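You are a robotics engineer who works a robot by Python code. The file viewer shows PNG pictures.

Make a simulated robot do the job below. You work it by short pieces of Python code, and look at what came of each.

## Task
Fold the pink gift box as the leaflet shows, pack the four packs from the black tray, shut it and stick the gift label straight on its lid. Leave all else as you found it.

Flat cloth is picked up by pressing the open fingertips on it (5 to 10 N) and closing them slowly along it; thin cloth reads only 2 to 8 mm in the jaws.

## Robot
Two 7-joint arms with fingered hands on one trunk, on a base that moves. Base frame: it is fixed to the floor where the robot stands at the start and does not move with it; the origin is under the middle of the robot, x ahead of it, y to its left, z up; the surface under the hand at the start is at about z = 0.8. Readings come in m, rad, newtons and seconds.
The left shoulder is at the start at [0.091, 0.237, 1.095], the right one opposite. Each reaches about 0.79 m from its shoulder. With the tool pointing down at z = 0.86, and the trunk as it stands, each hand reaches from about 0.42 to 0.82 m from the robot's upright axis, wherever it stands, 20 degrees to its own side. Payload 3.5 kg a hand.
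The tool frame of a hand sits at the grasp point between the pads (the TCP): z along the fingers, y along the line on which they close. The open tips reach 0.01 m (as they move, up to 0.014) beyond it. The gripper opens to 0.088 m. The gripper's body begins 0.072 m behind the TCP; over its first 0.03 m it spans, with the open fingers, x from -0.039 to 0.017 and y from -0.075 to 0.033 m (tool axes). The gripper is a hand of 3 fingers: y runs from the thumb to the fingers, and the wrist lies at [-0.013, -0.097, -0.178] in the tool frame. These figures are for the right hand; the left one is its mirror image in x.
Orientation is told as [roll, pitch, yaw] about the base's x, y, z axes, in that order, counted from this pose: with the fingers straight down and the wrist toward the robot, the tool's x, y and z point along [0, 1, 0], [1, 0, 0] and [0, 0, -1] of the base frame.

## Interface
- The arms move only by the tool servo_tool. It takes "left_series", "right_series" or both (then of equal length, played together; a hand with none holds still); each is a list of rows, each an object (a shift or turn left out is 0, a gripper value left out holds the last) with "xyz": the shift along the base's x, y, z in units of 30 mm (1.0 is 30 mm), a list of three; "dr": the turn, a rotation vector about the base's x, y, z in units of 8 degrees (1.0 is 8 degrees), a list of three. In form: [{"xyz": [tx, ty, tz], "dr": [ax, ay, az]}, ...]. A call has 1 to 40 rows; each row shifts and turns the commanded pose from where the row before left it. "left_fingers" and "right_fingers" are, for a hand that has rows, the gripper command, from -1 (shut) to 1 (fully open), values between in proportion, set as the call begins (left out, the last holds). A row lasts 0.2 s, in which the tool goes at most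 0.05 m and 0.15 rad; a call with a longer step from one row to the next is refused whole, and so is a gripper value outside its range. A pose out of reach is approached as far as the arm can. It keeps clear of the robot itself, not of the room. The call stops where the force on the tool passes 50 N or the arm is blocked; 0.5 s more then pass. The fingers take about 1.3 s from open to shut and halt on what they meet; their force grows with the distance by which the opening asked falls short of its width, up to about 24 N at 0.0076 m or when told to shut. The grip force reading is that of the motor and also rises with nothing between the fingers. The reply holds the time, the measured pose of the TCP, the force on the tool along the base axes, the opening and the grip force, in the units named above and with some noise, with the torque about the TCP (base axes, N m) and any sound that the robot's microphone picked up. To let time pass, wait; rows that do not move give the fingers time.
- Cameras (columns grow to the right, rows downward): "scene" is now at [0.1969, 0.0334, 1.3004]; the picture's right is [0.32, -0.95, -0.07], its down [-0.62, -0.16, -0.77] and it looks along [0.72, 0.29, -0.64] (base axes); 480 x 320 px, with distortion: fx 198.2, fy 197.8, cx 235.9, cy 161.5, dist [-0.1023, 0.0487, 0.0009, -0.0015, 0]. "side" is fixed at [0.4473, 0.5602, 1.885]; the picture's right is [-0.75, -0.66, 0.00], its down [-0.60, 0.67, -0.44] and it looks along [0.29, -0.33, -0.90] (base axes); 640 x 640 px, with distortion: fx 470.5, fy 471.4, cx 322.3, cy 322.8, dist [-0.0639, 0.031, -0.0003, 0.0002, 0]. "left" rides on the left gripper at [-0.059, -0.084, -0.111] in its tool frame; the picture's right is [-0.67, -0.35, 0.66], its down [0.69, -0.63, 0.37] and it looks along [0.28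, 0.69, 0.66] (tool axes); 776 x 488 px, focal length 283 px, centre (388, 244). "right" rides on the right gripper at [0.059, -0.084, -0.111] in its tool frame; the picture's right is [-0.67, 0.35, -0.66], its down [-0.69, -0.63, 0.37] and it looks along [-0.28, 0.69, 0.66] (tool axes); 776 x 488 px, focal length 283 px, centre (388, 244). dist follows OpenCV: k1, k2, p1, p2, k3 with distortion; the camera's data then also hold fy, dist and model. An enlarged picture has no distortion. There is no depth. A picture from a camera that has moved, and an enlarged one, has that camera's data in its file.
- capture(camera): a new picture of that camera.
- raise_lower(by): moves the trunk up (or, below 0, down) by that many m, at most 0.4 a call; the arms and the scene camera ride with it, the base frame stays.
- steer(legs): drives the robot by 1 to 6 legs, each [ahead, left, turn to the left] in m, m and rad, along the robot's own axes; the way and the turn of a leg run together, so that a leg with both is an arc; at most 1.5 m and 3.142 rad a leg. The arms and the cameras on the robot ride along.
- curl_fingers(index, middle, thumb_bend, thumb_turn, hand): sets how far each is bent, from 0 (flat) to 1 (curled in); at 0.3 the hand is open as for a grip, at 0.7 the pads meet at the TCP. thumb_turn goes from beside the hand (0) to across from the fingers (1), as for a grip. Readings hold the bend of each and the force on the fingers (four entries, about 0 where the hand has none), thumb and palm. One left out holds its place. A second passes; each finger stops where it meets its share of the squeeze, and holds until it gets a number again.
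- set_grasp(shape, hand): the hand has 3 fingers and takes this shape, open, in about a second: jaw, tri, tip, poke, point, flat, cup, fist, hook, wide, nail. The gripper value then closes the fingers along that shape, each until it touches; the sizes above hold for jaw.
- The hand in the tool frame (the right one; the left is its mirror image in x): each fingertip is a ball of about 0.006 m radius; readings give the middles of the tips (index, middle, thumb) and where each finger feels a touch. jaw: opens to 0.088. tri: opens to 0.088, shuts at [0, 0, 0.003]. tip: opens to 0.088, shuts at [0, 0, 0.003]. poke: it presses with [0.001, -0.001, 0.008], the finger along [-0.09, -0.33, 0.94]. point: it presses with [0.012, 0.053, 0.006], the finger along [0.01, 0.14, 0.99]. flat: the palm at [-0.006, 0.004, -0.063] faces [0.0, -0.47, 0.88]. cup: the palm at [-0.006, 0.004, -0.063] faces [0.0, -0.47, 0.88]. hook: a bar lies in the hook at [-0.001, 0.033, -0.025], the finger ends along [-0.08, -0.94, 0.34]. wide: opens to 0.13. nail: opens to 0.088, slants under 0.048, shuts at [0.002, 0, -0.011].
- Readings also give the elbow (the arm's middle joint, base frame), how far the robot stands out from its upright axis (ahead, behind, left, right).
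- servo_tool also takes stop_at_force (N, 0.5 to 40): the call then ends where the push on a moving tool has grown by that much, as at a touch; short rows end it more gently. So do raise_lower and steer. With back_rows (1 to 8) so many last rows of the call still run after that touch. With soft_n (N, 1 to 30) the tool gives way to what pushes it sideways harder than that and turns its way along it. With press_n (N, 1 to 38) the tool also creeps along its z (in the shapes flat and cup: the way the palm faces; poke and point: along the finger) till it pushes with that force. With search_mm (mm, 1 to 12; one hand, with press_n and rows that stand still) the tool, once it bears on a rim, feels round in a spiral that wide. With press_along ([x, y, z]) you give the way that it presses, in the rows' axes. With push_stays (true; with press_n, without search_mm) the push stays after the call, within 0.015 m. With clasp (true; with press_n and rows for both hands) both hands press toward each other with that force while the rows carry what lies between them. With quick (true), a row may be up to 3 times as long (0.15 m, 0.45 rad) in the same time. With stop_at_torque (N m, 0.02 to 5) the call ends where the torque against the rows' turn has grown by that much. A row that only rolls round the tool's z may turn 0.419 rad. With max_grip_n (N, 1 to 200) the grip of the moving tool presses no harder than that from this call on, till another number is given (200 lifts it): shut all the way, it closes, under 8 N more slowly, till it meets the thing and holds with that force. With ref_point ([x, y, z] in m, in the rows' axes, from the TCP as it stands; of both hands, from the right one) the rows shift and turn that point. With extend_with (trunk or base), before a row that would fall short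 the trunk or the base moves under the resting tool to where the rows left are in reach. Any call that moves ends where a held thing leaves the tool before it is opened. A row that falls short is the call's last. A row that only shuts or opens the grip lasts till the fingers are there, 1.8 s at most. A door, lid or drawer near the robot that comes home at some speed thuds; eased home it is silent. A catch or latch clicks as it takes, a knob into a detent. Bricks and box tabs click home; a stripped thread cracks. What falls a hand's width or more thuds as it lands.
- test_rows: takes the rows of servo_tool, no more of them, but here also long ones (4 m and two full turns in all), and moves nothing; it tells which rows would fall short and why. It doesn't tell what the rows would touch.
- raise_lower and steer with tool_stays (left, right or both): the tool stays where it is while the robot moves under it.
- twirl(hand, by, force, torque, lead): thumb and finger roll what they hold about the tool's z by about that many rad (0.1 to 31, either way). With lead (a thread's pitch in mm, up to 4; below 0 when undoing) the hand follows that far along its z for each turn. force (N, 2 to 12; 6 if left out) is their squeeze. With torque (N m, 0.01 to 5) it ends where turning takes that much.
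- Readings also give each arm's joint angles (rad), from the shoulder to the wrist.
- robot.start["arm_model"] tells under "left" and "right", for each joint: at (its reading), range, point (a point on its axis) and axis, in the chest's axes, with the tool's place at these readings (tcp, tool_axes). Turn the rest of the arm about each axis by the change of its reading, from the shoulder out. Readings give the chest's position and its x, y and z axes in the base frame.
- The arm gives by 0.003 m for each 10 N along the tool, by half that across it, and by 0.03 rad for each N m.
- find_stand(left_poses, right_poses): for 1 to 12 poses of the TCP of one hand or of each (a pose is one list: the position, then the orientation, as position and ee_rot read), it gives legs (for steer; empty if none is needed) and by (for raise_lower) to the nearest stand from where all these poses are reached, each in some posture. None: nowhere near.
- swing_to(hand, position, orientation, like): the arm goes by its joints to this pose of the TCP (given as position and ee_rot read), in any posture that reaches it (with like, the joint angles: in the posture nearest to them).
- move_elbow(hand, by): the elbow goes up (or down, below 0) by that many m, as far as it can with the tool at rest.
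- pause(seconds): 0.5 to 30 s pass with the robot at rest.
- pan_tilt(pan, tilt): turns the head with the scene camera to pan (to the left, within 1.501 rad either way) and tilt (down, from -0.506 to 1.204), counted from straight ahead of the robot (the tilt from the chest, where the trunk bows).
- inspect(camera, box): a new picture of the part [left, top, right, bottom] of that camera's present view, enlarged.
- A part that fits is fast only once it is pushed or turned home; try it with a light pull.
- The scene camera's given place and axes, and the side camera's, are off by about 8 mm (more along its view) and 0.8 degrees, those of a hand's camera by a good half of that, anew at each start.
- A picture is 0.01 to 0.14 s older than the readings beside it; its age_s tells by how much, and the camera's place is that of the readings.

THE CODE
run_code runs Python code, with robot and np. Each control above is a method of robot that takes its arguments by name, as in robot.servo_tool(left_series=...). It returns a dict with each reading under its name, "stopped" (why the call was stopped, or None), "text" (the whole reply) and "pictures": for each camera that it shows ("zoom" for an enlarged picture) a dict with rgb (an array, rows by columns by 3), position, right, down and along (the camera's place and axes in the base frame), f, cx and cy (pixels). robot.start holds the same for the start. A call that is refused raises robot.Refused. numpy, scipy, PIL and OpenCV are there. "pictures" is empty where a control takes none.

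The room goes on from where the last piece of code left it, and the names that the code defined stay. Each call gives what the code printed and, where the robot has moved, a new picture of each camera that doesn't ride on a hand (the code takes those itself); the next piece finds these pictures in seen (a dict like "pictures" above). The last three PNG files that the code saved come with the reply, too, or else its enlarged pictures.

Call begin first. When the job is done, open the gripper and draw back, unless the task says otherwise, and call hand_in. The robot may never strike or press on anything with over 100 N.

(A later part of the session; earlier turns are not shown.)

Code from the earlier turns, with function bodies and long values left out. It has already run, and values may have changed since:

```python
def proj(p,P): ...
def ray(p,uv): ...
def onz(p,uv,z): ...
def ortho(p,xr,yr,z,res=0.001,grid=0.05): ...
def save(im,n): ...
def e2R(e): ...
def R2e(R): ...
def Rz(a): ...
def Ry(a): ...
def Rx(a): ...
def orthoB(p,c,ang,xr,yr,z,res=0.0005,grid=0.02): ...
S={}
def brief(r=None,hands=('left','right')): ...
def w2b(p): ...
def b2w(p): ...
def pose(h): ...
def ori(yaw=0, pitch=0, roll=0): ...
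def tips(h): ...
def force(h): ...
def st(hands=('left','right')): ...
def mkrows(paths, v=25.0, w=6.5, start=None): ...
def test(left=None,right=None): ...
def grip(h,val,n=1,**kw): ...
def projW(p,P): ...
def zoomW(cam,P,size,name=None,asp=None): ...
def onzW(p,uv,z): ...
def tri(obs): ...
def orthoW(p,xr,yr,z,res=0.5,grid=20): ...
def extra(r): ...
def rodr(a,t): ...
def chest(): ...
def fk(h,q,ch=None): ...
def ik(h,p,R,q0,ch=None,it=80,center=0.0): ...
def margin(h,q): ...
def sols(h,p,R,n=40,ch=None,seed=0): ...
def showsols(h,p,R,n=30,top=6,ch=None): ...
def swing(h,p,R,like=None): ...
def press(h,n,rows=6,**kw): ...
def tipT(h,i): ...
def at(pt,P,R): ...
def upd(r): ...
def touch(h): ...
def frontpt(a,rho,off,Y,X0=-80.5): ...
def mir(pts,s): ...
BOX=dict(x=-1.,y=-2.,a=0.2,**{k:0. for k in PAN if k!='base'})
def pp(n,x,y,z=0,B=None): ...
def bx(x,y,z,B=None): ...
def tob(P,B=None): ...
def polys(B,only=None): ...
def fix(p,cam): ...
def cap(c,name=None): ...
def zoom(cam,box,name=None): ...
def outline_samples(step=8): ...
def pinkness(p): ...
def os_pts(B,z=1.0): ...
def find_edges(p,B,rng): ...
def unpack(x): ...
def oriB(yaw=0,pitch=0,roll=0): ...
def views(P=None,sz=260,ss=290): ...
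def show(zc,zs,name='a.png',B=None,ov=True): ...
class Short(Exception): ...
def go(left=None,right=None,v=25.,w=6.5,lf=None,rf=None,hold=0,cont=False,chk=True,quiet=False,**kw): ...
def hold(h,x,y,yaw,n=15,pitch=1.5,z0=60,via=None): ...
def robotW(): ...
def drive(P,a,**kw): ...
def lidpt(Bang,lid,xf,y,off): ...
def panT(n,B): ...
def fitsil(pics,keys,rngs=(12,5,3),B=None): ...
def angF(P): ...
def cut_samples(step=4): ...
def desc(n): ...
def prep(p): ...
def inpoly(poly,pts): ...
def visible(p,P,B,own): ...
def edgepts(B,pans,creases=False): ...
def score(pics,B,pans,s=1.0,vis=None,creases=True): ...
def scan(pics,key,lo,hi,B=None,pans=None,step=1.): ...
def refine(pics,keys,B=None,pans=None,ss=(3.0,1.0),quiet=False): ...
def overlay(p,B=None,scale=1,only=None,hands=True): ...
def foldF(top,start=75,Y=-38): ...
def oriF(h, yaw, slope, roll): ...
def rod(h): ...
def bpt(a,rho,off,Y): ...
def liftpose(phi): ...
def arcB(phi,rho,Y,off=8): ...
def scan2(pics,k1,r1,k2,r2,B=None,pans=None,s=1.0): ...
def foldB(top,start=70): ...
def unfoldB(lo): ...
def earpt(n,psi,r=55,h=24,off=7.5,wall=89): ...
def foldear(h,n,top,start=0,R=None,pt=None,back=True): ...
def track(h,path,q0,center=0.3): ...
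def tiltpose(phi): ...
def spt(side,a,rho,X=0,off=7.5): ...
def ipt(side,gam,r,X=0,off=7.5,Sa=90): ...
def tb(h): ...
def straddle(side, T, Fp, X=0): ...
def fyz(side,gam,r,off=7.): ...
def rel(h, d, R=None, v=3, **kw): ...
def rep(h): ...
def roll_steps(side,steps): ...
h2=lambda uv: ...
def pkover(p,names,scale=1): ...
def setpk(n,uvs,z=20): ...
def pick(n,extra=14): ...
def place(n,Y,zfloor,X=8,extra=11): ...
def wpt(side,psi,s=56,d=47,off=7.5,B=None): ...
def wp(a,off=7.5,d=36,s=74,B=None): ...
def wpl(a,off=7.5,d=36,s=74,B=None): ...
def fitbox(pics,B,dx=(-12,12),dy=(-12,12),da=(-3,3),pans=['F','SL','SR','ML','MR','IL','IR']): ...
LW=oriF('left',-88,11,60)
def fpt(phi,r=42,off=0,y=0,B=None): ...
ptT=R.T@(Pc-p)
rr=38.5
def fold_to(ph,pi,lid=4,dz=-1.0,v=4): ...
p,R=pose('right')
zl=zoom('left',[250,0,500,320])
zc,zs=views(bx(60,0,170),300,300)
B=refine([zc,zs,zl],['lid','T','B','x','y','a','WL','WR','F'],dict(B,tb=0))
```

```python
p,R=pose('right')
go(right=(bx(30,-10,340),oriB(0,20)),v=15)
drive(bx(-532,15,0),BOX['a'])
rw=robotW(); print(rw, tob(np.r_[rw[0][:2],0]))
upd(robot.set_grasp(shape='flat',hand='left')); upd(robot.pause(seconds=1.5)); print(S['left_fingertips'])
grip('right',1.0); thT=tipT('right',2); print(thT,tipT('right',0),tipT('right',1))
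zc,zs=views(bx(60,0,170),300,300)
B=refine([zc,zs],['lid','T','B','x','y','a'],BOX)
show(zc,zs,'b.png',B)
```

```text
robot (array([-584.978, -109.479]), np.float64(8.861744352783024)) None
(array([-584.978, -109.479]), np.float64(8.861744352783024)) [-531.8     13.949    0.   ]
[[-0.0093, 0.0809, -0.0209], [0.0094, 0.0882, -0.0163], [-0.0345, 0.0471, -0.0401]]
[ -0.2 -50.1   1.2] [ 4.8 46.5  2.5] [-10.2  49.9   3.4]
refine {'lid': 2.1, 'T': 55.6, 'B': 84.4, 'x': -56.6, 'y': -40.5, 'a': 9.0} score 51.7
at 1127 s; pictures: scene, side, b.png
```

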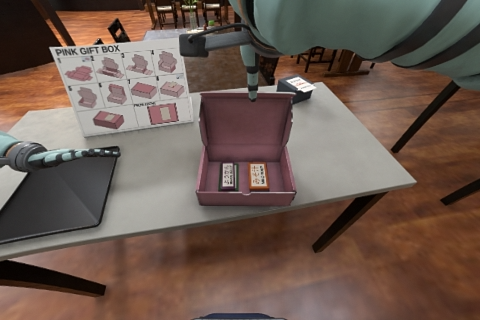

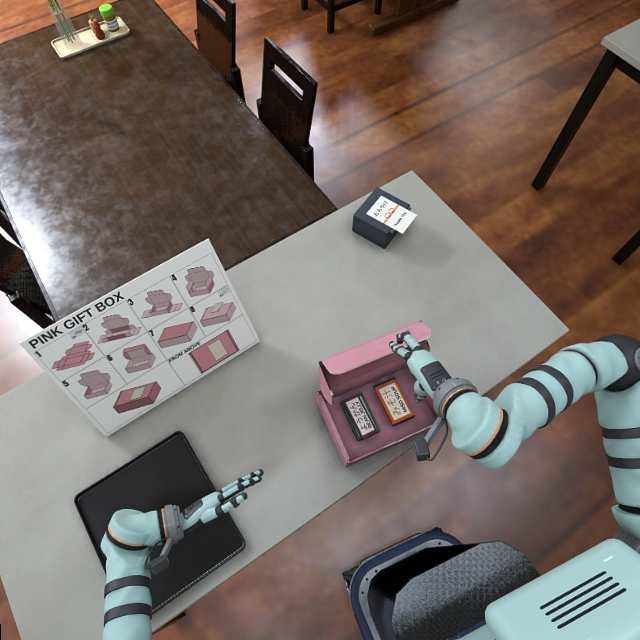

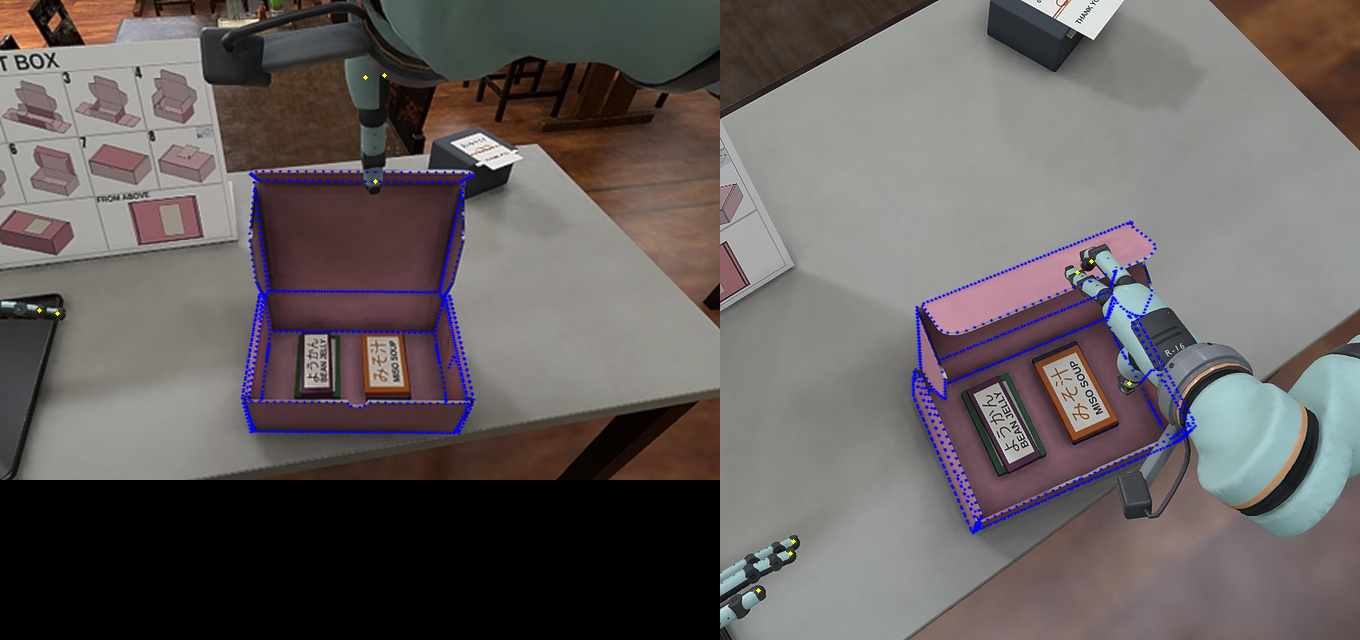

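```python
BOX.update(B)
midL=tipT('left',1); idxL=tipT('left',0)
LS=oriF('left',-95,14,85)
bs=[at(midL,bx(20,240,120),LS),at(midL,bx(105,190,60),LS),at(midL,bx(105,20,30),LS),at(midL,bx(92,15,26),LS)]
for p,R in bs: print('mid',tob(p+R@midL).round(),'idx',tob(p+R@idxL).round(),'th',tob(p+R@tipT('left',2)).round(),'palm',tob(p+R@np.array([6,4,-63])).round(),'wrist',tob(p+R@np.array([13,-97,-178])).round(),'cam',tob(p+R@np.array([-59,-84,-111])).round())
test(left=bs)
for q,ok,m in track('left',[pose('left')]+bs,S['left_joint angles']): print(q.round(2),ok,round(m,2))
showsols('left',*bs[-1])
def cB(th,phi,Bk=84.4): return dict(BOX,B=Bk,lid=th+90-Bk,T=phi)
def tpt(th,phi,r=44,off=7,y=0): return pp('T',307+r,y,-off,cB(th,phi))
def tpose(th,phi,pit=18,r=44,off=7,y=0): return at(thT,tpt(th,phi,r,off,y),oriB(0,pit))
cl=[tpose(-3,56,off=20),tpose(-3,56),tpose(5,85),tpose(20,92),tpose(35,92),tpose(50,93),tpose(65,95),tpose(72,92)]
for th,phi in ((-3,56),(5,85),(20,92),(35,92),(50,93),(58,93),(62,93),(65,93),(68,93),(72,90),(80,86),(90,82)):
    p,R=tpose(th,phi); print(th,phi,'thumb',tob(tpt(th,phi)).round(),'flaptip',tob(pp('T',374,0,0,cB(th,phi))).round(1),'crease',tob(pp('T',307,0,0,cB(th,phi))).round(),'fing',tob(p+R@np.array([0,50,3])).round())
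print('front top',tob(pp('F',-152.5,0,0,BOX)).round(1))
test(right=cl)
for q,ok,m in track('right',[pose('right')]+cl,S['right_joint angles']): print(q.round(2),ok,round(m,2))
```

```text
mid [ 20. 240. 120.] idx [ 17. 244. 140.] th [  9. 276. 173.] palm [  5. 332. 144.] wrist [ 33. 479. 175.] cam [-19. 413. 228.]
mid [105. 190.  60.] idx [102. 194.  80.] th [ 94. 226. 113.] palm [ 90. 282.  84.] wrist [118. 429. 115.] cam [ 66. 363. 168.]
mid [105.  20.  30.] idx [102.  24.  50.] th [94. 56. 83.] palm [ 90. 112.  54.] wrist [118. 259.  85.] cam [ 66. 193. 138.]
mid [92. 15. 26.] idx [89. 19. 46.] th [81. 51. 79.] palm [ 77. 107.  50.] wrist [105. 254.  81.] cam [ 53. 188. 134.]
left hand would fall short: row 2, 3, 4 (row 2: the arm is stretched; short by 0.029 m and 0.0 rad; another posture of the arm reaches the last pose; with extend_with the robot looks for a place from which the rows are in reach)
left fingertips at the last pose, as now bent (base frame): [[0.632, 0.237, 0.846], [0.633, 0.232, 0.826], [0.638, 0.27, 0.878]]
[ 0.97  1.57 -1.06  1.45 -0.69  1.77  1.78] True 1.0
[ 1.23  1.2  -1.25  1.05 -0.9   2.02  2.09] True 0.84
[ 1.35  0.71 -1.26  0.32 -1.14  2.28  1.86] False 0.28
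[ 1.39  0.36 -1.29  0.2  -0.99  2.    2.04] False 0.16
[ 1.34  0.48 -1.26  0.48 -0.91  1.8   2.18] True 0.44
   left [ 1.37  0.49 -1.42  0.48 -0.75  1.78  2.15] m 0.45 elbow [-258.  226.  192.]
   left [ 1.49  0.47 -1.96  0.48 -0.23  1.79  2.01] m 0.44 elbow [-248.  218.  212.]
   left [ 1.48  0.48 -1.9   0.48 -2.3  -1.79  0.  ] m 0.44 elbow [-249.  219.  210.]
   left [ 1.26  0.43 -0.84  0.47 -1.35  1.87  2.23] m 0.44 elbow [-265.  220.  170.]
   left [ 1.18  0.28 -0.12  0.47  2.39 -2.1   0.48] m 0.44 elbow [-270.  198.  151.]
   left [ 1.2   0.17  0.35  0.47  2.03 -2.28  0.58] m 0.43 elbow [-268.  179.  148.]
-3 56 thumb [ 64.   0. 261.] flaptip [ 41.2   0.2 268.9] crease [ 95.   0. 229.] fing [160.   0. 290.]
5 85 thumb [ 29.   0. 235.] flaptip [  6.2   0.1 228.2] crease [ 73.   0. 228.] fing [125.   0. 264.]
20 92 thumb [-10.   0. 209.] flaptip [-28.3   0.1 194.4] crease [ 34.   0. 219.] fing [ 86.   0. 239.]
35 92 thumb [-41.   0. 180.] flaptip [-55.5   0.1 160.5] crease [ -2.   0. 201.] fing [ 54.   0. 209.]
50 93 thumb [-64.   0. 143.] flaptip [-72.1   0.1 120.1] crease [-32.   0. 174.] fing [ 32.   0. 172.]
58 93 thumb [-72.   0. 121.] flaptip [-76.9   0.1  97.6] crease [-44.   0. 156.] fing [ 24.   0. 150.]
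62 93 thumb [-75.   0. 110.] flaptip [-78.1   0.1  86.1] crease [-50.   0. 147.] fing [ 21.   0. 139.]
65 93 thumb [-76.   0. 101.] flaptip [-78.5   0.   77.5] crease [-53.   0. 140.] fing [ 19.   0. 131.]
68 93 thumb [-78.   0.  93.] flaptip [-78.4   0.   68.8] crease [-57.   0. 132.] fing [ 18.   0. 122.]
72 90 thumb [-81.   0.  82.] flaptip [-81.    0.   58.3] crease [-60.   0. 122.] fing [ 15.   0. 112.]
80 86 thumb [-83.   0.  60.] flaptip [-81.7   0.   36.1] crease [-66.   0. 101.] fing [13.  0. 89.]
90 82 thumb [-81.   0.  32.] flaptip [-77.2   0.    7.9] crease [-68.   0.  74.] fing [15.  0. 61.]
front top [-83.3   0.   74.5]
every row is in reach
right fingertips at the last pose, as now bent (base frame): [[0.559, 0.256, 0.91], [0.555, 0.242, 0.91], [0.473, 0.291, 0.882]]
[ 2.12  0.86 -1.21  1.98  1.74 -2.02  2.22] True 0.54
[ 1.88  0.67 -1.15  1.48  1.36 -1.71  1.75] True 1.03
[ 1.87  0.69 -1.17  1.54  1.36 -1.71  1.79] True 0.98
[ 1.85  0.73 -1.22  1.72  1.37 -1.78  1.96] True 0.8
[ 1.85  0.76 -1.28  1.89  1.39 -1.85  2.14] True 0.62
[ 1.84  0.77 -1.34  2.02  1.38 -1.92  2.31] True 0.49
[ 1.77  0.74 -1.39  2.1   1.33 -1.99  2.43] True 0.41
[ 1.62  0.69 -1.37  2.13  1.23 -2.08  2.47] True 0.39
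[ 1.49  0.65 -1.3   2.12  1.16 -2.15  2.44] True 0.39
at 1127 s; pictures: scene, side
```

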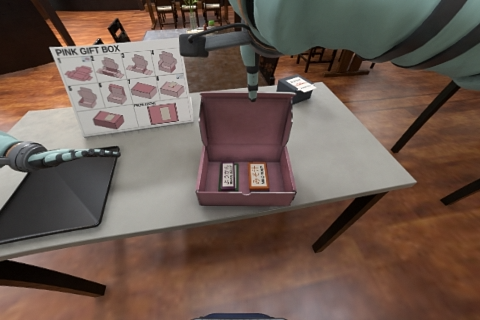

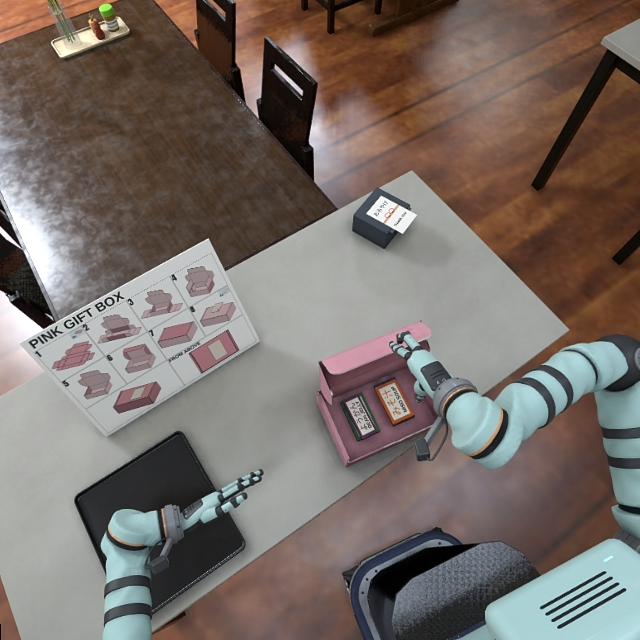

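```python
go(left=at(midL,bx(-60,320,170),LW),v=20)
drive(bx(-522,15,0),BOX['a']-12)
upd(robot.raise_lower(by=-0.03))
LS=oriF('left',-102,14,76)
bs=[at(midL,bx(20,240,120),LS),at(midL,bx(100,180,50),LS),at(midL,bx(100,40,30),LS),at(midL,bx(91,20,26),LS)]
for p,R in bs: print('mid',tob(p+R@midL).round(),'idx',tob(p+R@idxL).round(),'th',tob(p+R@tipT('left',2)).round(),'palm',tob(p+R@np.array([6,4,-63])).round(),'wrist',tob(p+R@np.array([13,-97,-178])).round(),'cam',tob(p+R@np.array([-59,-84,-111])).round())
test(left=bs)
for q,ok,m in track('left',[pose('left')]+bs,S['left_joint angles']): print(q.round(2),ok,round(m,2))
test(right=cl)
for q,ok,m in track('right',[pose('right')]+cl,S['right_joint angles']): print(q.round(2),ok,round(m,2))
```

```text
robot (array([-573.817, -105.111]), np.float64(-2.9984820064250215)) None
mid [ 20. 240. 120.] idx [ 15. 245. 139.] th [  7. 279. 170.] palm [ 16. 334. 140.] wrist [ 63. 476. 174.] cam [ -6. 421. 219.]
mid [100. 180.  50.] idx [ 95. 185.  69.] th [ 87. 219. 100.] palm [ 96. 274.  70.] wrist [143. 416. 104.] cam [ 74. 361. 149.]
mid [100.  40.  30.] idx [95. 45. 49.] th [87. 79. 80.] palm [ 96. 134.  50.] wrist [143. 276.  84.] cam [ 74. 221. 129.]
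mid [91. 20. 26.] idx [86. 25. 45.] th [78. 59. 76.] palm [ 87. 114.  46.] wrist [134. 256.  80.] cam [ 65. 201. 125.]
every row is in reach
left fingertips at the last pose, as now bent (base frame): [[0.634, 0.242, 0.844], [0.637, 0.235, 0.824], [0.642, 0.276, 0.873]]
[ 0.77  1.65 -0.83  1.46 -0.75  1.89  1.71] True 0.92
[ 0.92  1.56 -0.95  1.27 -0.94  2.12  1.85] True 0.74
[ 1.17  1.13 -1.13  0.74 -1.13  2.24  1.73] True 0.62
[ 1.18  0.99 -1.1   0.99 -0.92  1.73  2.14] True 0.86
[ 1.2   0.99 -1.16  1.06 -0.84  1.62  2.18] True 0.82
every row is in reach
right fingertips at the last pose, as now bent (base frame): [[0.56, 0.257, 0.909], [0.556, 0.242, 0.91], [0.474, 0.291, 0.881]]
[ 2.34  0.91 -1.38  2.01  1.78 -1.88  2.24] True 0.5
[ 2.12  0.43 -1.22  1.25  1.44 -1.56  1.62] True 0.83
[ 2.1   0.44 -1.21  1.31  1.42 -1.59  1.67] True 0.84
[ 2.06  0.5  -1.23  1.53  1.42 -1.68  1.84] True 0.9
[ 2.05  0.54 -1.27  1.73  1.43 -1.76  2.03] True 0.79
[ 2.03  0.55 -1.32  1.87  1.43 -1.82  2.19] True 0.64
[ 1.98  0.54 -1.37  1.97  1.38 -1.88  2.32] True 0.54
[ 1.87  0.5  -1.4   2.01  1.29 -1.95  2.39] True 0.5
[ 1.78  0.47 -1.37  2.02  1.24 -2.01  2.39] True 0.49
at 1131 s; pictures: scene, side
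```

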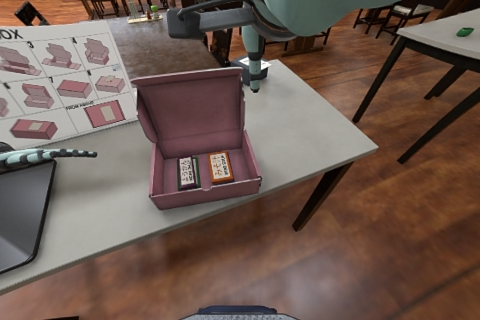

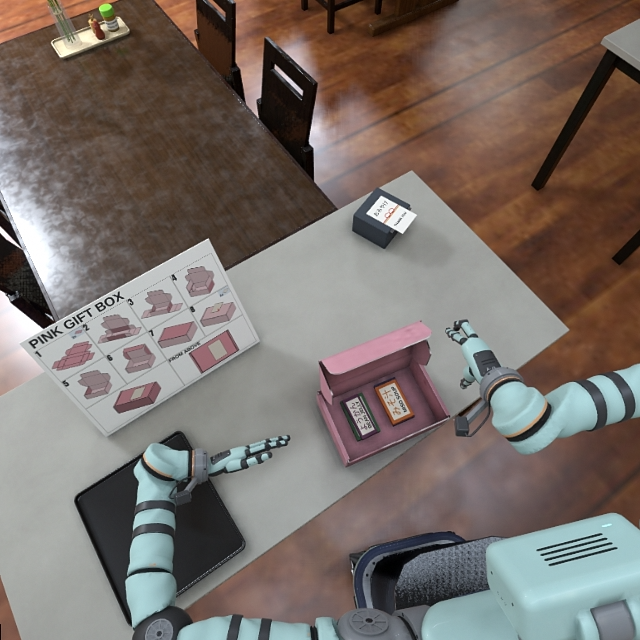

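```python
LS=oriF('left',-101,16,100)
bs=[at(midL,bx(20,230,120),LS),at(midL,bx(103,170,50),LS),at(midL,bx(103,30,28),LS),at(midL,bx(91,20,24),LS)]
for p,R in bs: print('mid',tob(p+R@midL).round(),'idx',tob(p+R@idxL).round(),'th',tob(p+R@tipT('left',2)).round(),'palm',tob(p+R@np.array([6,4,-63])).round(),'wrist',tob(p+R@np.array([13,-97,-178])).round(),'cam',tob(p+R@np.array([-59,-84,-111])).round())
for q,ok,m in track('left',[pose('left')]+bs,S['left_joint angles']): print(q.round(2),ok,round(m,2))
go(left=bs[:3],v=14)
rep('left'); print([k for k in S if 'elbow' in k], tob(b2w(S['left_elbow'])) if 'left_elbow' in S else None)
zc,zs=views(bx(60,40,100),330,330)
B=refine([zc,zs],['lid','T','B','x','y','a'],BOX)
show(zc,zs,'b.png',B); p=cap('left','l.png')
```

```text
mid [ 20. 230. 120.] idx [ 22. 233. 140.] th [ 23. 262. 176.] palm [ 15. 320. 153.] wrist [ 57. 464. 186.] cam [ 16. 396. 245.]
mid [103. 170.  50.] idx [105. 173.  70.] th [106. 202. 106.] palm [ 98. 260.  83.] wrist [140. 404. 116.] cam [ 99. 336. 175.]
mid [103.  30.  28.] idx [105.  33.  48.] th [106.  62.  84.] palm [ 98. 120.  61.] wrist [140. 264.  94.] cam [ 99. 196. 153.]
mid [91. 20. 24.] idx [93. 23. 44.] th [94. 52. 80.] palm [ 86. 110.  57.] wrist [128. 254.  90.] cam [ 87. 186. 149.]
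[ 0.77  1.65 -0.83  1.46 -0.75  1.89  1.71] True 0.92
[ 0.99  1.61 -1.05  1.35 -0.8   2.04  2.32] True 0.68
[ 1.21  1.18 -1.22  0.86 -0.95  2.13  2.24] True 0.73
[ 1.33  1.04 -1.39  1.05 -0.62  1.63  2.51] True 0.49
[ 1.42  1.06 -1.58  1.14 -0.44  1.54  2.46] True 0.54
w 0.0002 [0.0, 0.1, 0.0, 0.0, 0.0, 0.0] [[106.6, 31.7, 47.4], [104.5, 29.0, 27.1], [107.7, 61.1, 83.1]] F [ 0.5 -0.2 -0.5]
['left_elbow', 'right_elbow'] [-119.75   371.443  165.5  ]
refine {'lid': 2.5, 'T': 56.3, 'B': 84.1, 'x': -56.8, 'y': -40.6, 'a': 9.0} score 59.4
at 1137 s; pictures: scene, side, b.png, l.png
```

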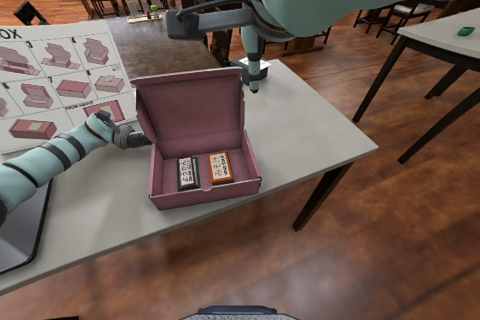

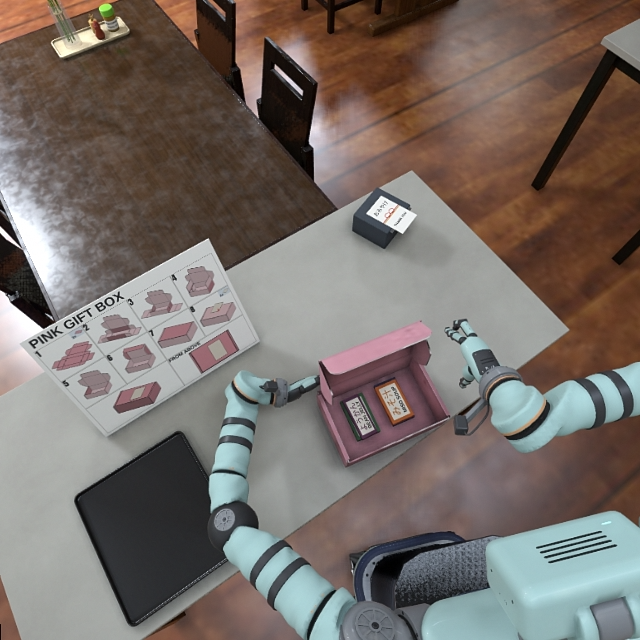

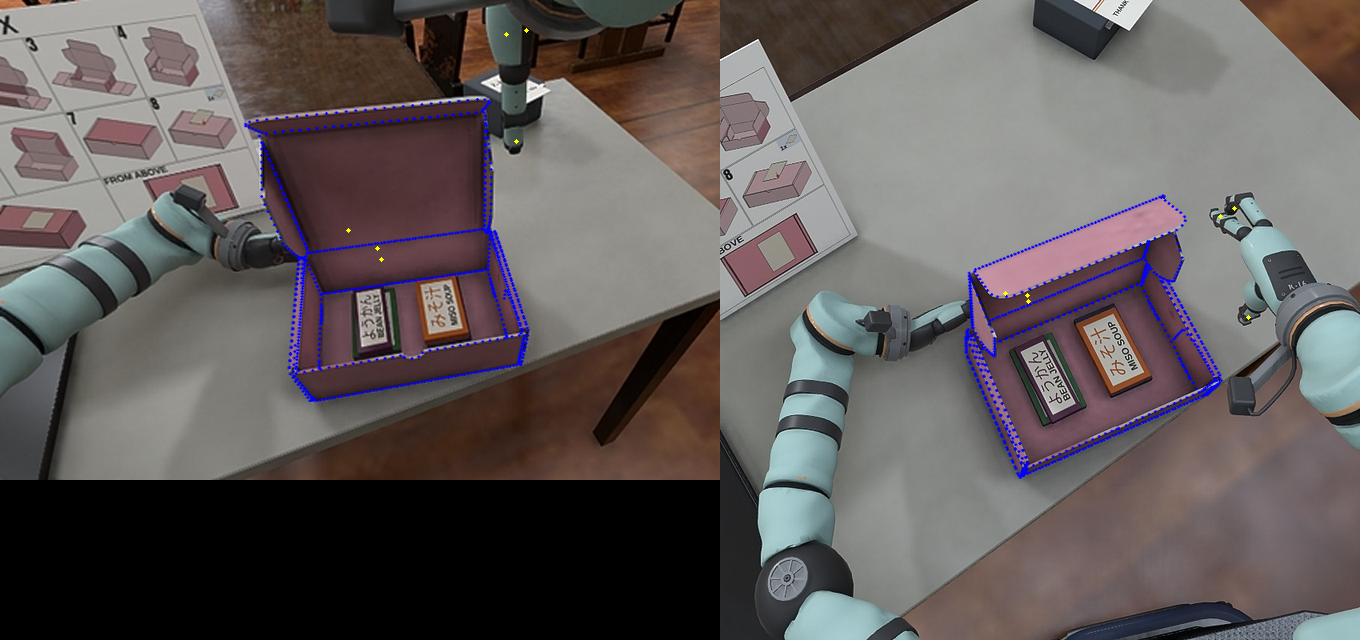

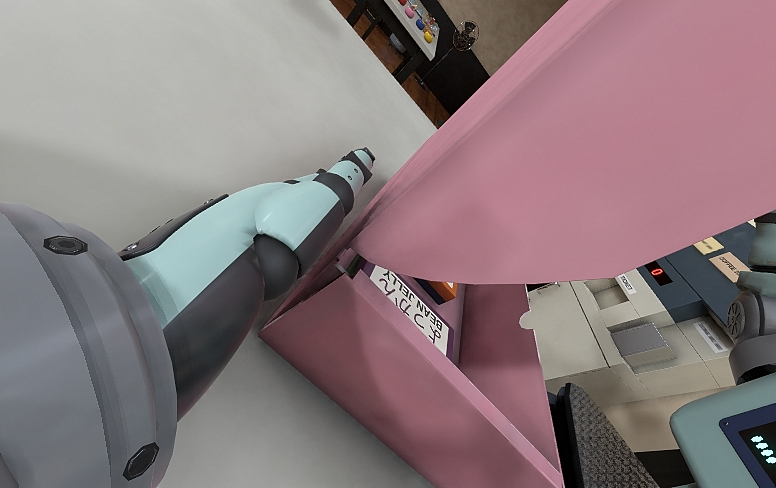

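```python
BOX.update(B)
LS=oriF('left',-107,16,100)
go(left=at(midL,bx(98,22,25),LS),v=6)
for X in (94,91):
    go(left=at(midL,bx(X,22,25),LS),v=3); rep('left'); print([tob(t).round(1) if t is not None else None for t in touch('left')])
p=cap('left','l.png')
# right thumb above the flap
go(right=[(bx(90,-60,345),oriB(0,18)),tpose(-3,56,off=35,y=10),tpose(-3,56,off=13,y=10)],v=16)
rep('right')
zc,zs=views(bx(60,0,150),300,300)
B=refine([zc,zs],['lid','T','B','x','y','a'],BOX)
show(zc,zs,'b.png',B)
```

```text
w 0.0002 [0.0, 0.0, 0.0, 0.1, 0.0, 0.0] [[95.2, 24.0, 45.1], [92.7, 21.7, 24.8], [99.6, 52.9, 81.0]] F [-0.   1.  -0.2]
Traceback (most recent call last):
  File "code144", line 5, in <module>
    go(left=at(midL,bx(X,22,25),LS),v=3); rep('left'); print([tob(t).round(1) if t is not None else None for t in touch('left')])
                                                                                                                  ~~~~~^^^^^^^^
TypeError: 'NoneType' object is not iterable
at 1139 s; pictures: scene, side
```

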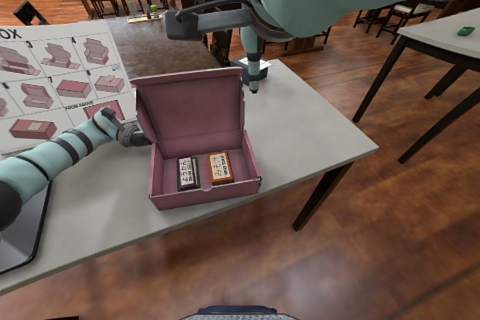

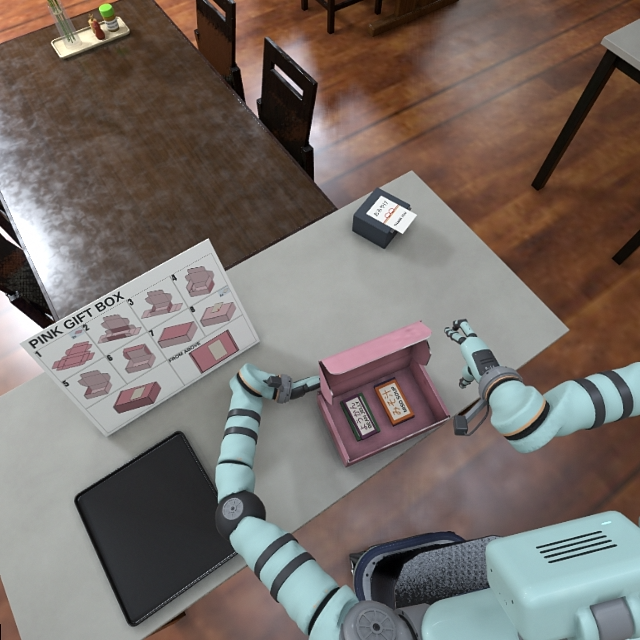

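```python
def tch(h):
    t=touch(h)
    return None if t is None else [tob(x).round(1).tolist() if x is not None else None for x in t]
go(left=at(midL,bx(90,22,25),LS),v=3); rep('left'); print(tch('left'))
p=cap('left','l.png')
go(right=[(bx(90,-60,345),oriB(0,18)),tpose(-3,56,off=35,y=10),tpose(-3,56,off=13,y=10)],v=16)
rep('right')
zc,zs=views(bx(60,0,150),300,300)
B=refine([zc,zs],['lid','T','B','x','y','a'],BOX)
show(zc,zs,'b.png',B)
```

```text
w 0.0002 [0.1, 0.1, 0.0, 0.0, 0.1, 0.0] [[90.9, 24.2, 45.6], [88.4, 22.0, 25.3], [95.3, 53.1, 81.5]] F [ 0.  -0.5  0.1]
None
w 0.0861 [0.1, 0.1, 0.0, 0.1, 0.0, 0.0] [[158.9, 14.6, 293.2], [163.4, -0.4, 293.7], [67.5, 9.5, 265.1]] F [ 0.3 -0.5  0. ]
refine {'lid': 3.3, 'T': 56.3, 'B': 83.6, 'x': -56.8, 'y': -40.7, 'a': 9.0} score 54.1
at 1143 s; pictures: scene, side, l.png, b.png
```

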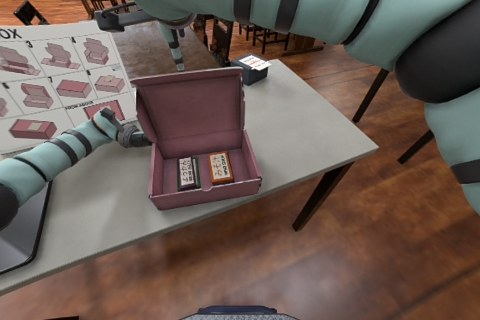

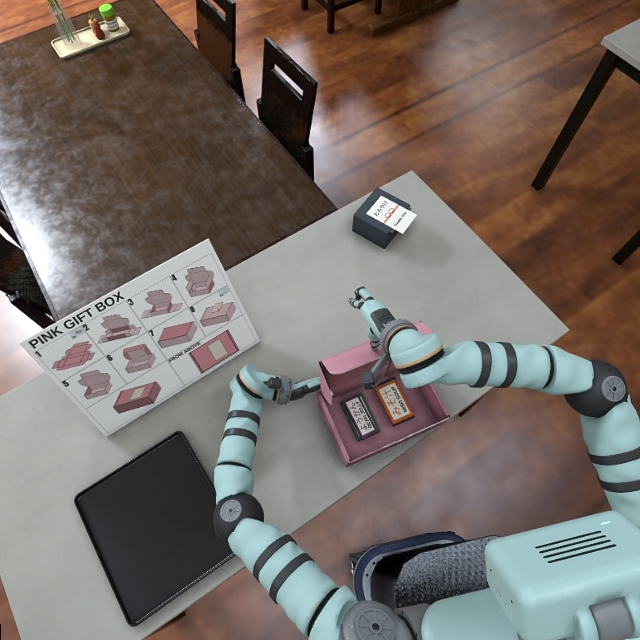

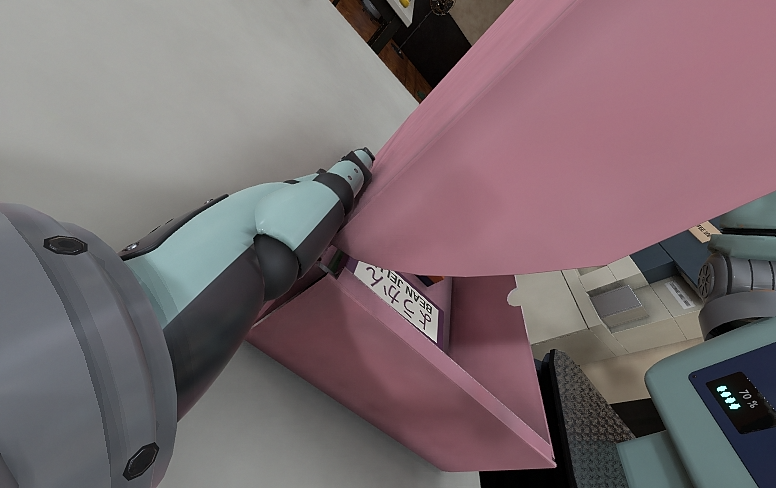

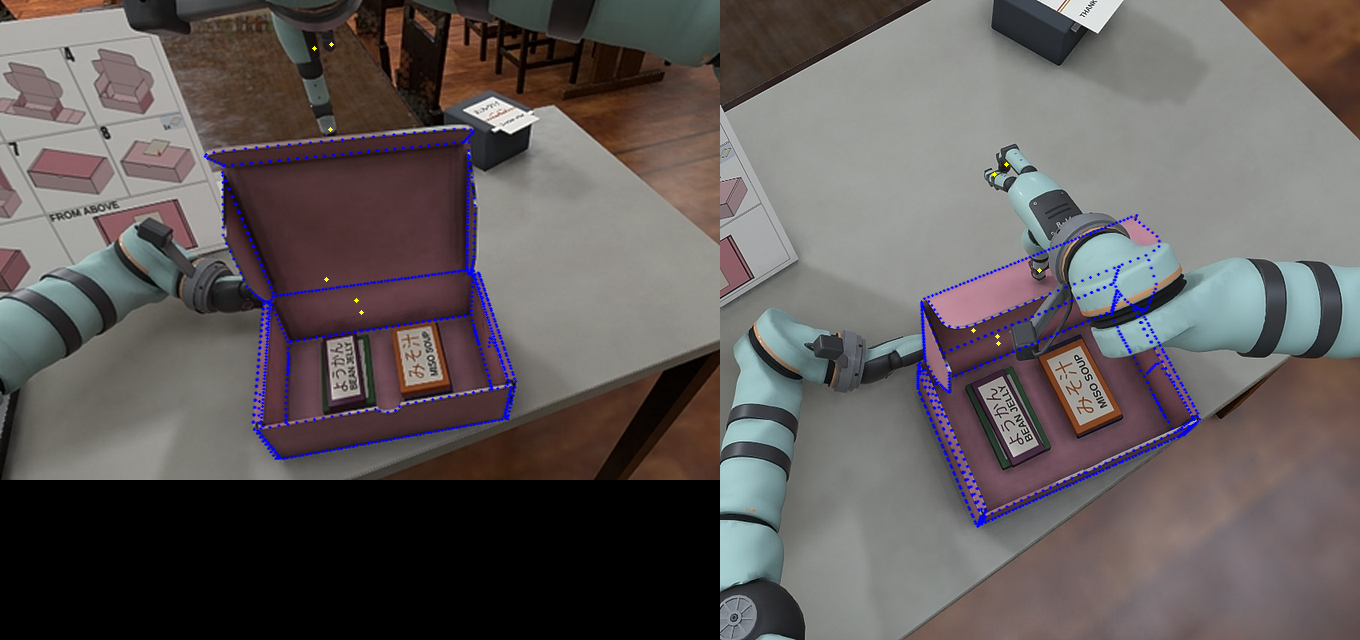

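```python
def look(th,phi,name='b.png',keys=['lid','T','B','x','y','a'],P=None,sz=260):
    global zc,zs,B
    zc,zs=views(bx(10,0,120) if P is None else P,sz,sz)
    B=cB(th,phi)
    B=scan([zc,zs],'lid',B['lid']-18,B['lid']+18,B,pans=['lid'])
    B=scan([zc,zs],'T',phi-25,phi+20,B)
    B=refine([zc,zs],keys,B)
    print('tilt',round(B['lid']+B['B']-90,1),'flap tip',tob(pp('T',374,0,0,B)).round(1))
    show(zc,zs,name,B)
first=True
for th,phi in ((-3,58),(0,68),(4,79),(10,86),(20,89)):
    go(right=tpose(th,phi,off=8,y=10),v=5,cont=not first); first=False
    print(th,phi,end=' '); rep('right'); print('   ',tch('right'))
look(20,89); rep('left'); p=cap('left','l.png')
```

```text
-3 58 w 0.0812 [0.0, 0.0, 0.1, 0.0, 0.3, 0.1] [[154.0, 14.2, 290.0], [158.4, -0.8, 290.5], [62.6, 9.3, 261.8]] F [ 1.   0.2 -0.3]
    None
0 68 w 0.085 [0.0, 0.0, 0.0, 0.0, 1.7, 0.0] [[140.4, 13.4, 283.0], [144.8, -1.6, 283.4], [47.7, 8.8, 255.1]] F [0.5 1.1 2. ]
    [None, None, [42.2, 11.6, 248.8]]
4 79 w 0.0861 [0.0, 0.0, 0.0, 0.0, 2.0, 0.0] [[124.2, 14.6, 271.8], [128.7, -0.4, 272.3], [32.5, 10.2, 243.5]] F [-0.5  0.2  2.7]
    [None, None, [26.6, 12.5, 237.9]]
10 86 w 0.0779 [0.0, 0.0, 0.1, 0.0, 3.9, 0.0] [[106.9, 13.6, 259.7], [109.6, -1.2, 259.8], [12.5, 8.9, 232.1]] F [ 0.3 -0.7  3.4]
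    [None, None, [8.0, 12.4, 225.5]]
20 89 w 0.0759 [0.0, 0.0, 0.1, 0.0, 4.1, 0.0] [[83.0, 14.6, 244.4], [85.2, -0.5, 244.7], [-6.7, 9.5, 217.8]] F [-1.  -1.6  3.9]
    [None, None, [-9.0, 12.8, 210.3]]
scan lid [(26.599999999999994, 0.27), (23.599999999999994, 0.21), (20.599999999999994, 0.15)]
scan T [(85.0, 0.87)]
refine {'lid': 22.3, 'T': 85.8, 'B': 87.6, 'x': -56.8, 'y': -40.9, 'a': 9.1} score 45.0
tilt 19.9 flap tip [-34.6  -0.3 201.7]
w 0.0002 [0.0, 0.0, 0.1, 0.1, 0.1, 0.1] [[90.6, 24.2, 45.8], [88.1, 21.9, 25.5], [95.4, 52.3, 81.3]] F [-0.   0.5  0.3]
at 1153 s; pictures: scene, side, b.png, l.png
```

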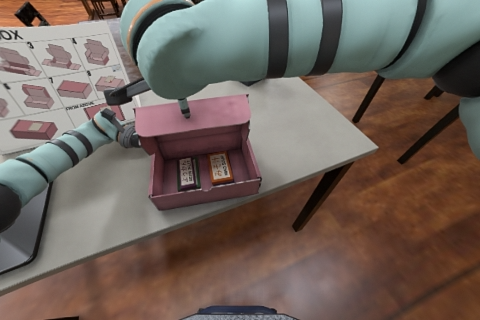

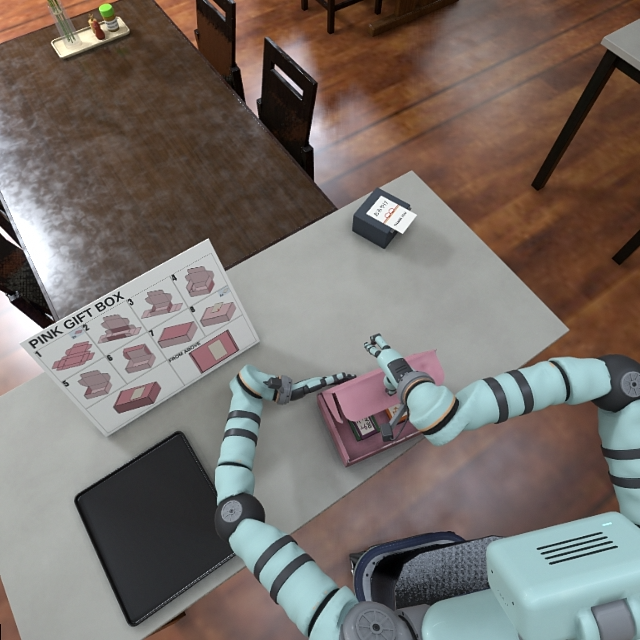

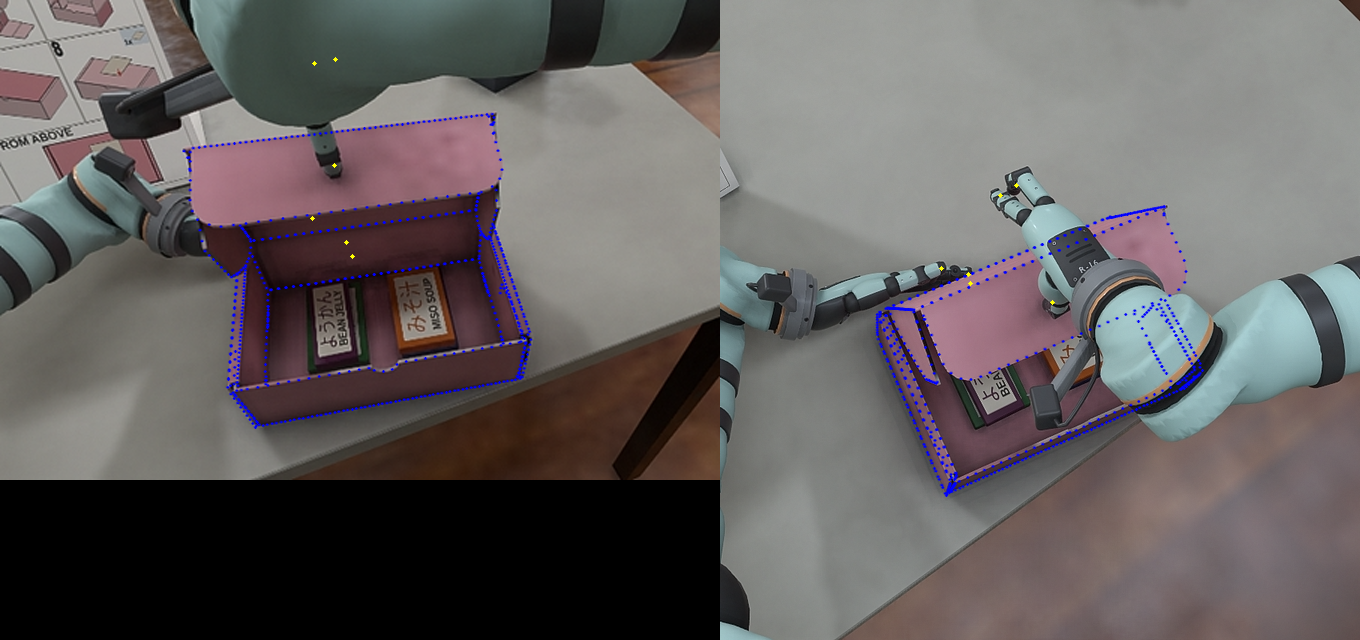

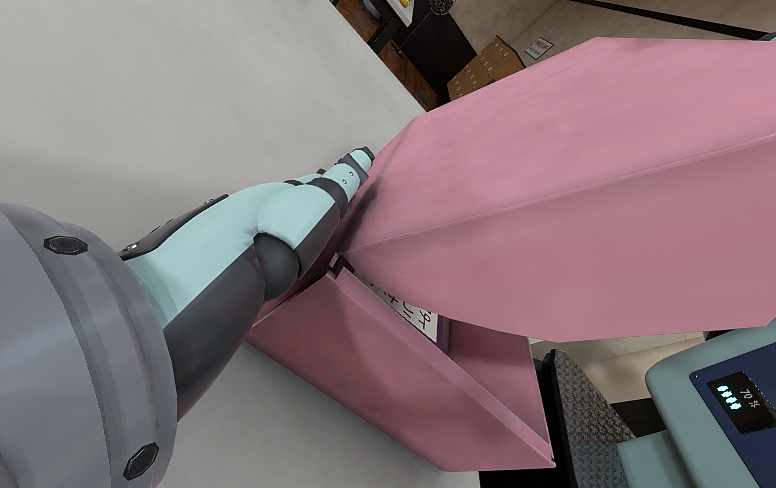

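```python
for th,phi in ((28,90),(36,90),(45,91)):
    go(right=tpose(th,phi,off=8,y=10),v=5,cont=True)
    print(th,phi,end=' '); rep('right'); print('   ',tch('right'))
    if np.linalg.norm(force('right'))>12: break
look(45,88); rep('left'); p=cap('left','l.png')
```

```text
28 90 w 0.0759 [0.1, 0.1, 0.0, 0.0, 3.2, 0.0] [[64.2, 15.3, 228.1], [66.3, 0.2, 228.3], [-26.1, 11.0, 201.4]] F [-1.   1.1  3.2]
    [None, None, [-26.6, 10.2, 195.0]]
36 90 w 0.0759 [0.1, 0.1, 0.1, 0.2, 3.4, 0.0] [[46.7, 14.4, 211.4], [48.8, -0.7, 211.6], [-43.1, 10.6, 184.4]] F [-2.2  1.4  3.3]
    [None, None, [-41.2, 10.7, 180.3]]
45 91 w 0.0757 [0.0, 0.1, 0.0, 0.0, 2.9, 0.0] [[32.6, 13.0, 189.2], [34.7, -2.1, 189.4], [-57.7, 7.9, 163.0]] F [-1.5  2.1  2.9]
    [None, None, [-54.3, 7.7, 158.2]]
scan lid [(50.599999999999994, 0.21), (52.599999999999994, 0.2), (66.6, 0.15)]
scan T [(81.0, 0.41)]
refine {'lid': 47.3, 'T': 87.5, 'B': 88.2, 'x': -55.6, 'y': -41.3, 'a': 9.2} score 33.5
tilt 45.4 flap tip [-76.2  -1.1 137.4]
w 0.0002 [0.0, 0.0, 0.1, 0.0, 0.0, 0.0] [[90.5, 24.3, 46.2], [88.1, 22.0, 25.9], [95.4, 52.6, 81.6]] F [ 0.9  0.3 -0.3]
at 1162 s; pictures: scene, side, b.png, l.png
```

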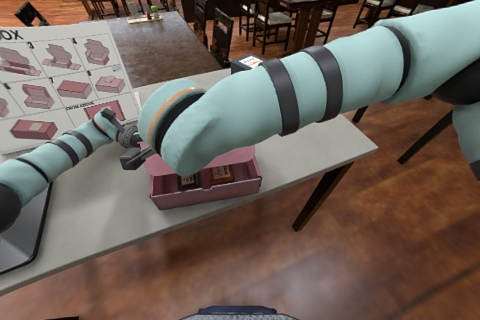

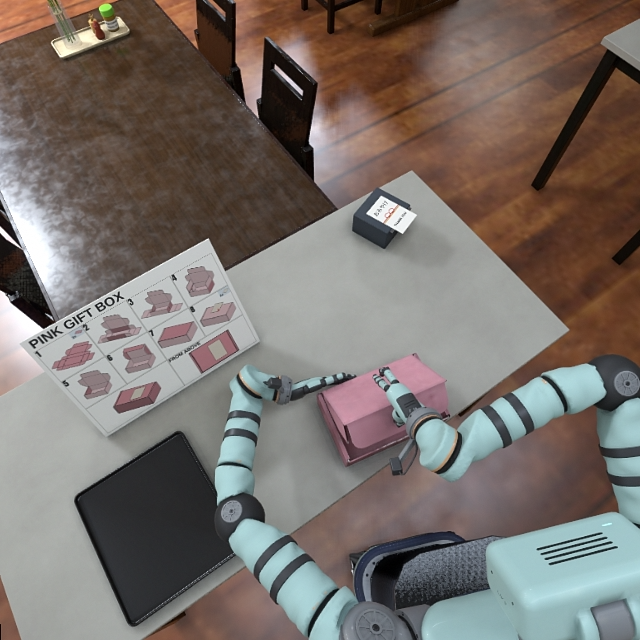

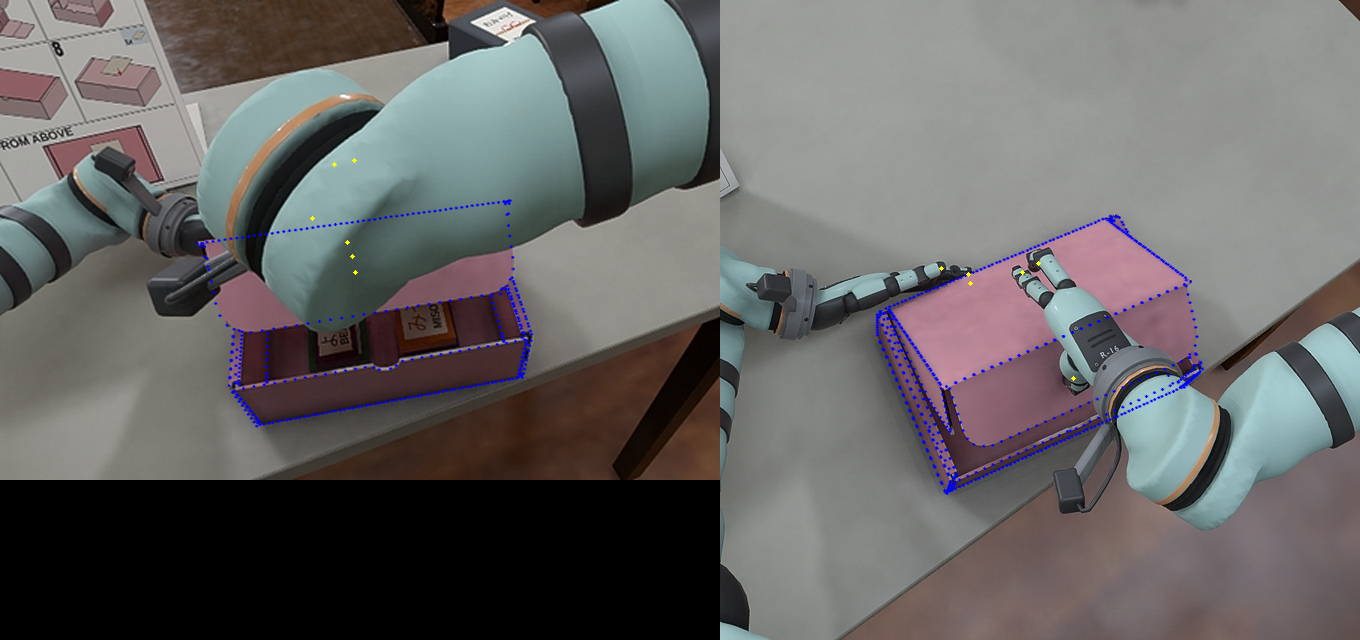

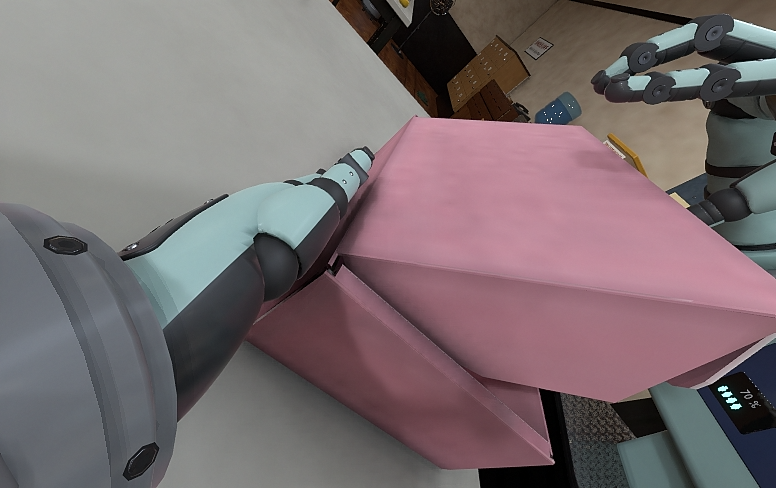

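```python
for th,phi in ((52,95),(58,98)):
    go(right=tpose(th,phi,off=8,y=10),v=4,cont=True)
    print(th,phi,end=' '); rep('right'); print('   ',tch('right'))
look(58,95,P=bx(-20,20,90),sz=200); rep('left'); pr=cap('right','r.png'); pl=cap('left')
B=refine([zc,zs,pr,pl],['lid','T','B','x','y','a','F'],B); print(tob(pp('T',374,0,0,B)).round(1), tob(pp('F',-152.5,0,0,B)).round(1)); save(overlay(pr,B),'r2.png')
```

```text
52 95 w 0.076 [0.1, 0.0, 0.1, 0.0, 2.8, 0.1] [[26.6, 13.5, 168.1], [28.8, -1.6, 168.4], [-64.7, 9.6, 142.0]] F [-2.3  0.6  2.7]
    [None, None, [-61.3, 9.0, 138.6]]
58 98 w 0.076 [0.1, 0.0, 0.0, 0.1, 3.9, 0.1] [[20.7, 14.7, 151.0], [22.9, -0.4, 151.2], [-70.5, 10.9, 124.8]] F [-3.1  0.1  2.9]
    [None, None, [-65.8, 10.7, 121.3]]
scan lid [(65.6, 0.33), (58.599999999999994, 0.21), (55.599999999999994, 0.2)]
scan T [(91.0, 0.54), (85.0, 0.53), (79.0, 0.42)]
refine {'lid': 62.3, 'T': 85.0, 'B': 88.5, 'x': -50.2, 'y': -40.5, 'a': 9.1} score 29.4
tilt 60.8 flap tip [-84.6  -1.   94.7]
w 0.0809 [0.4, 1.3, 0.0, 0.0, 0.1, 0.0] [[91.4, 24.6, 45.8], [90.3, 21.0, 25.7], [96.0, 52.7, 81.4]] F [ 1.4  0.3 -0.6]
refine {'lid': 61.3, 'T': 82.8, 'B': 88.2, 'x': -49.5, 'y': -40.9, 'a': 8.9, 'F': 87.4} score 47.4
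[-85.1  -1.3 100.3] [-75.7  -1.3  74.6]
at 1171 s; pictures: scene, side, b.png, r.png, r2.png
```

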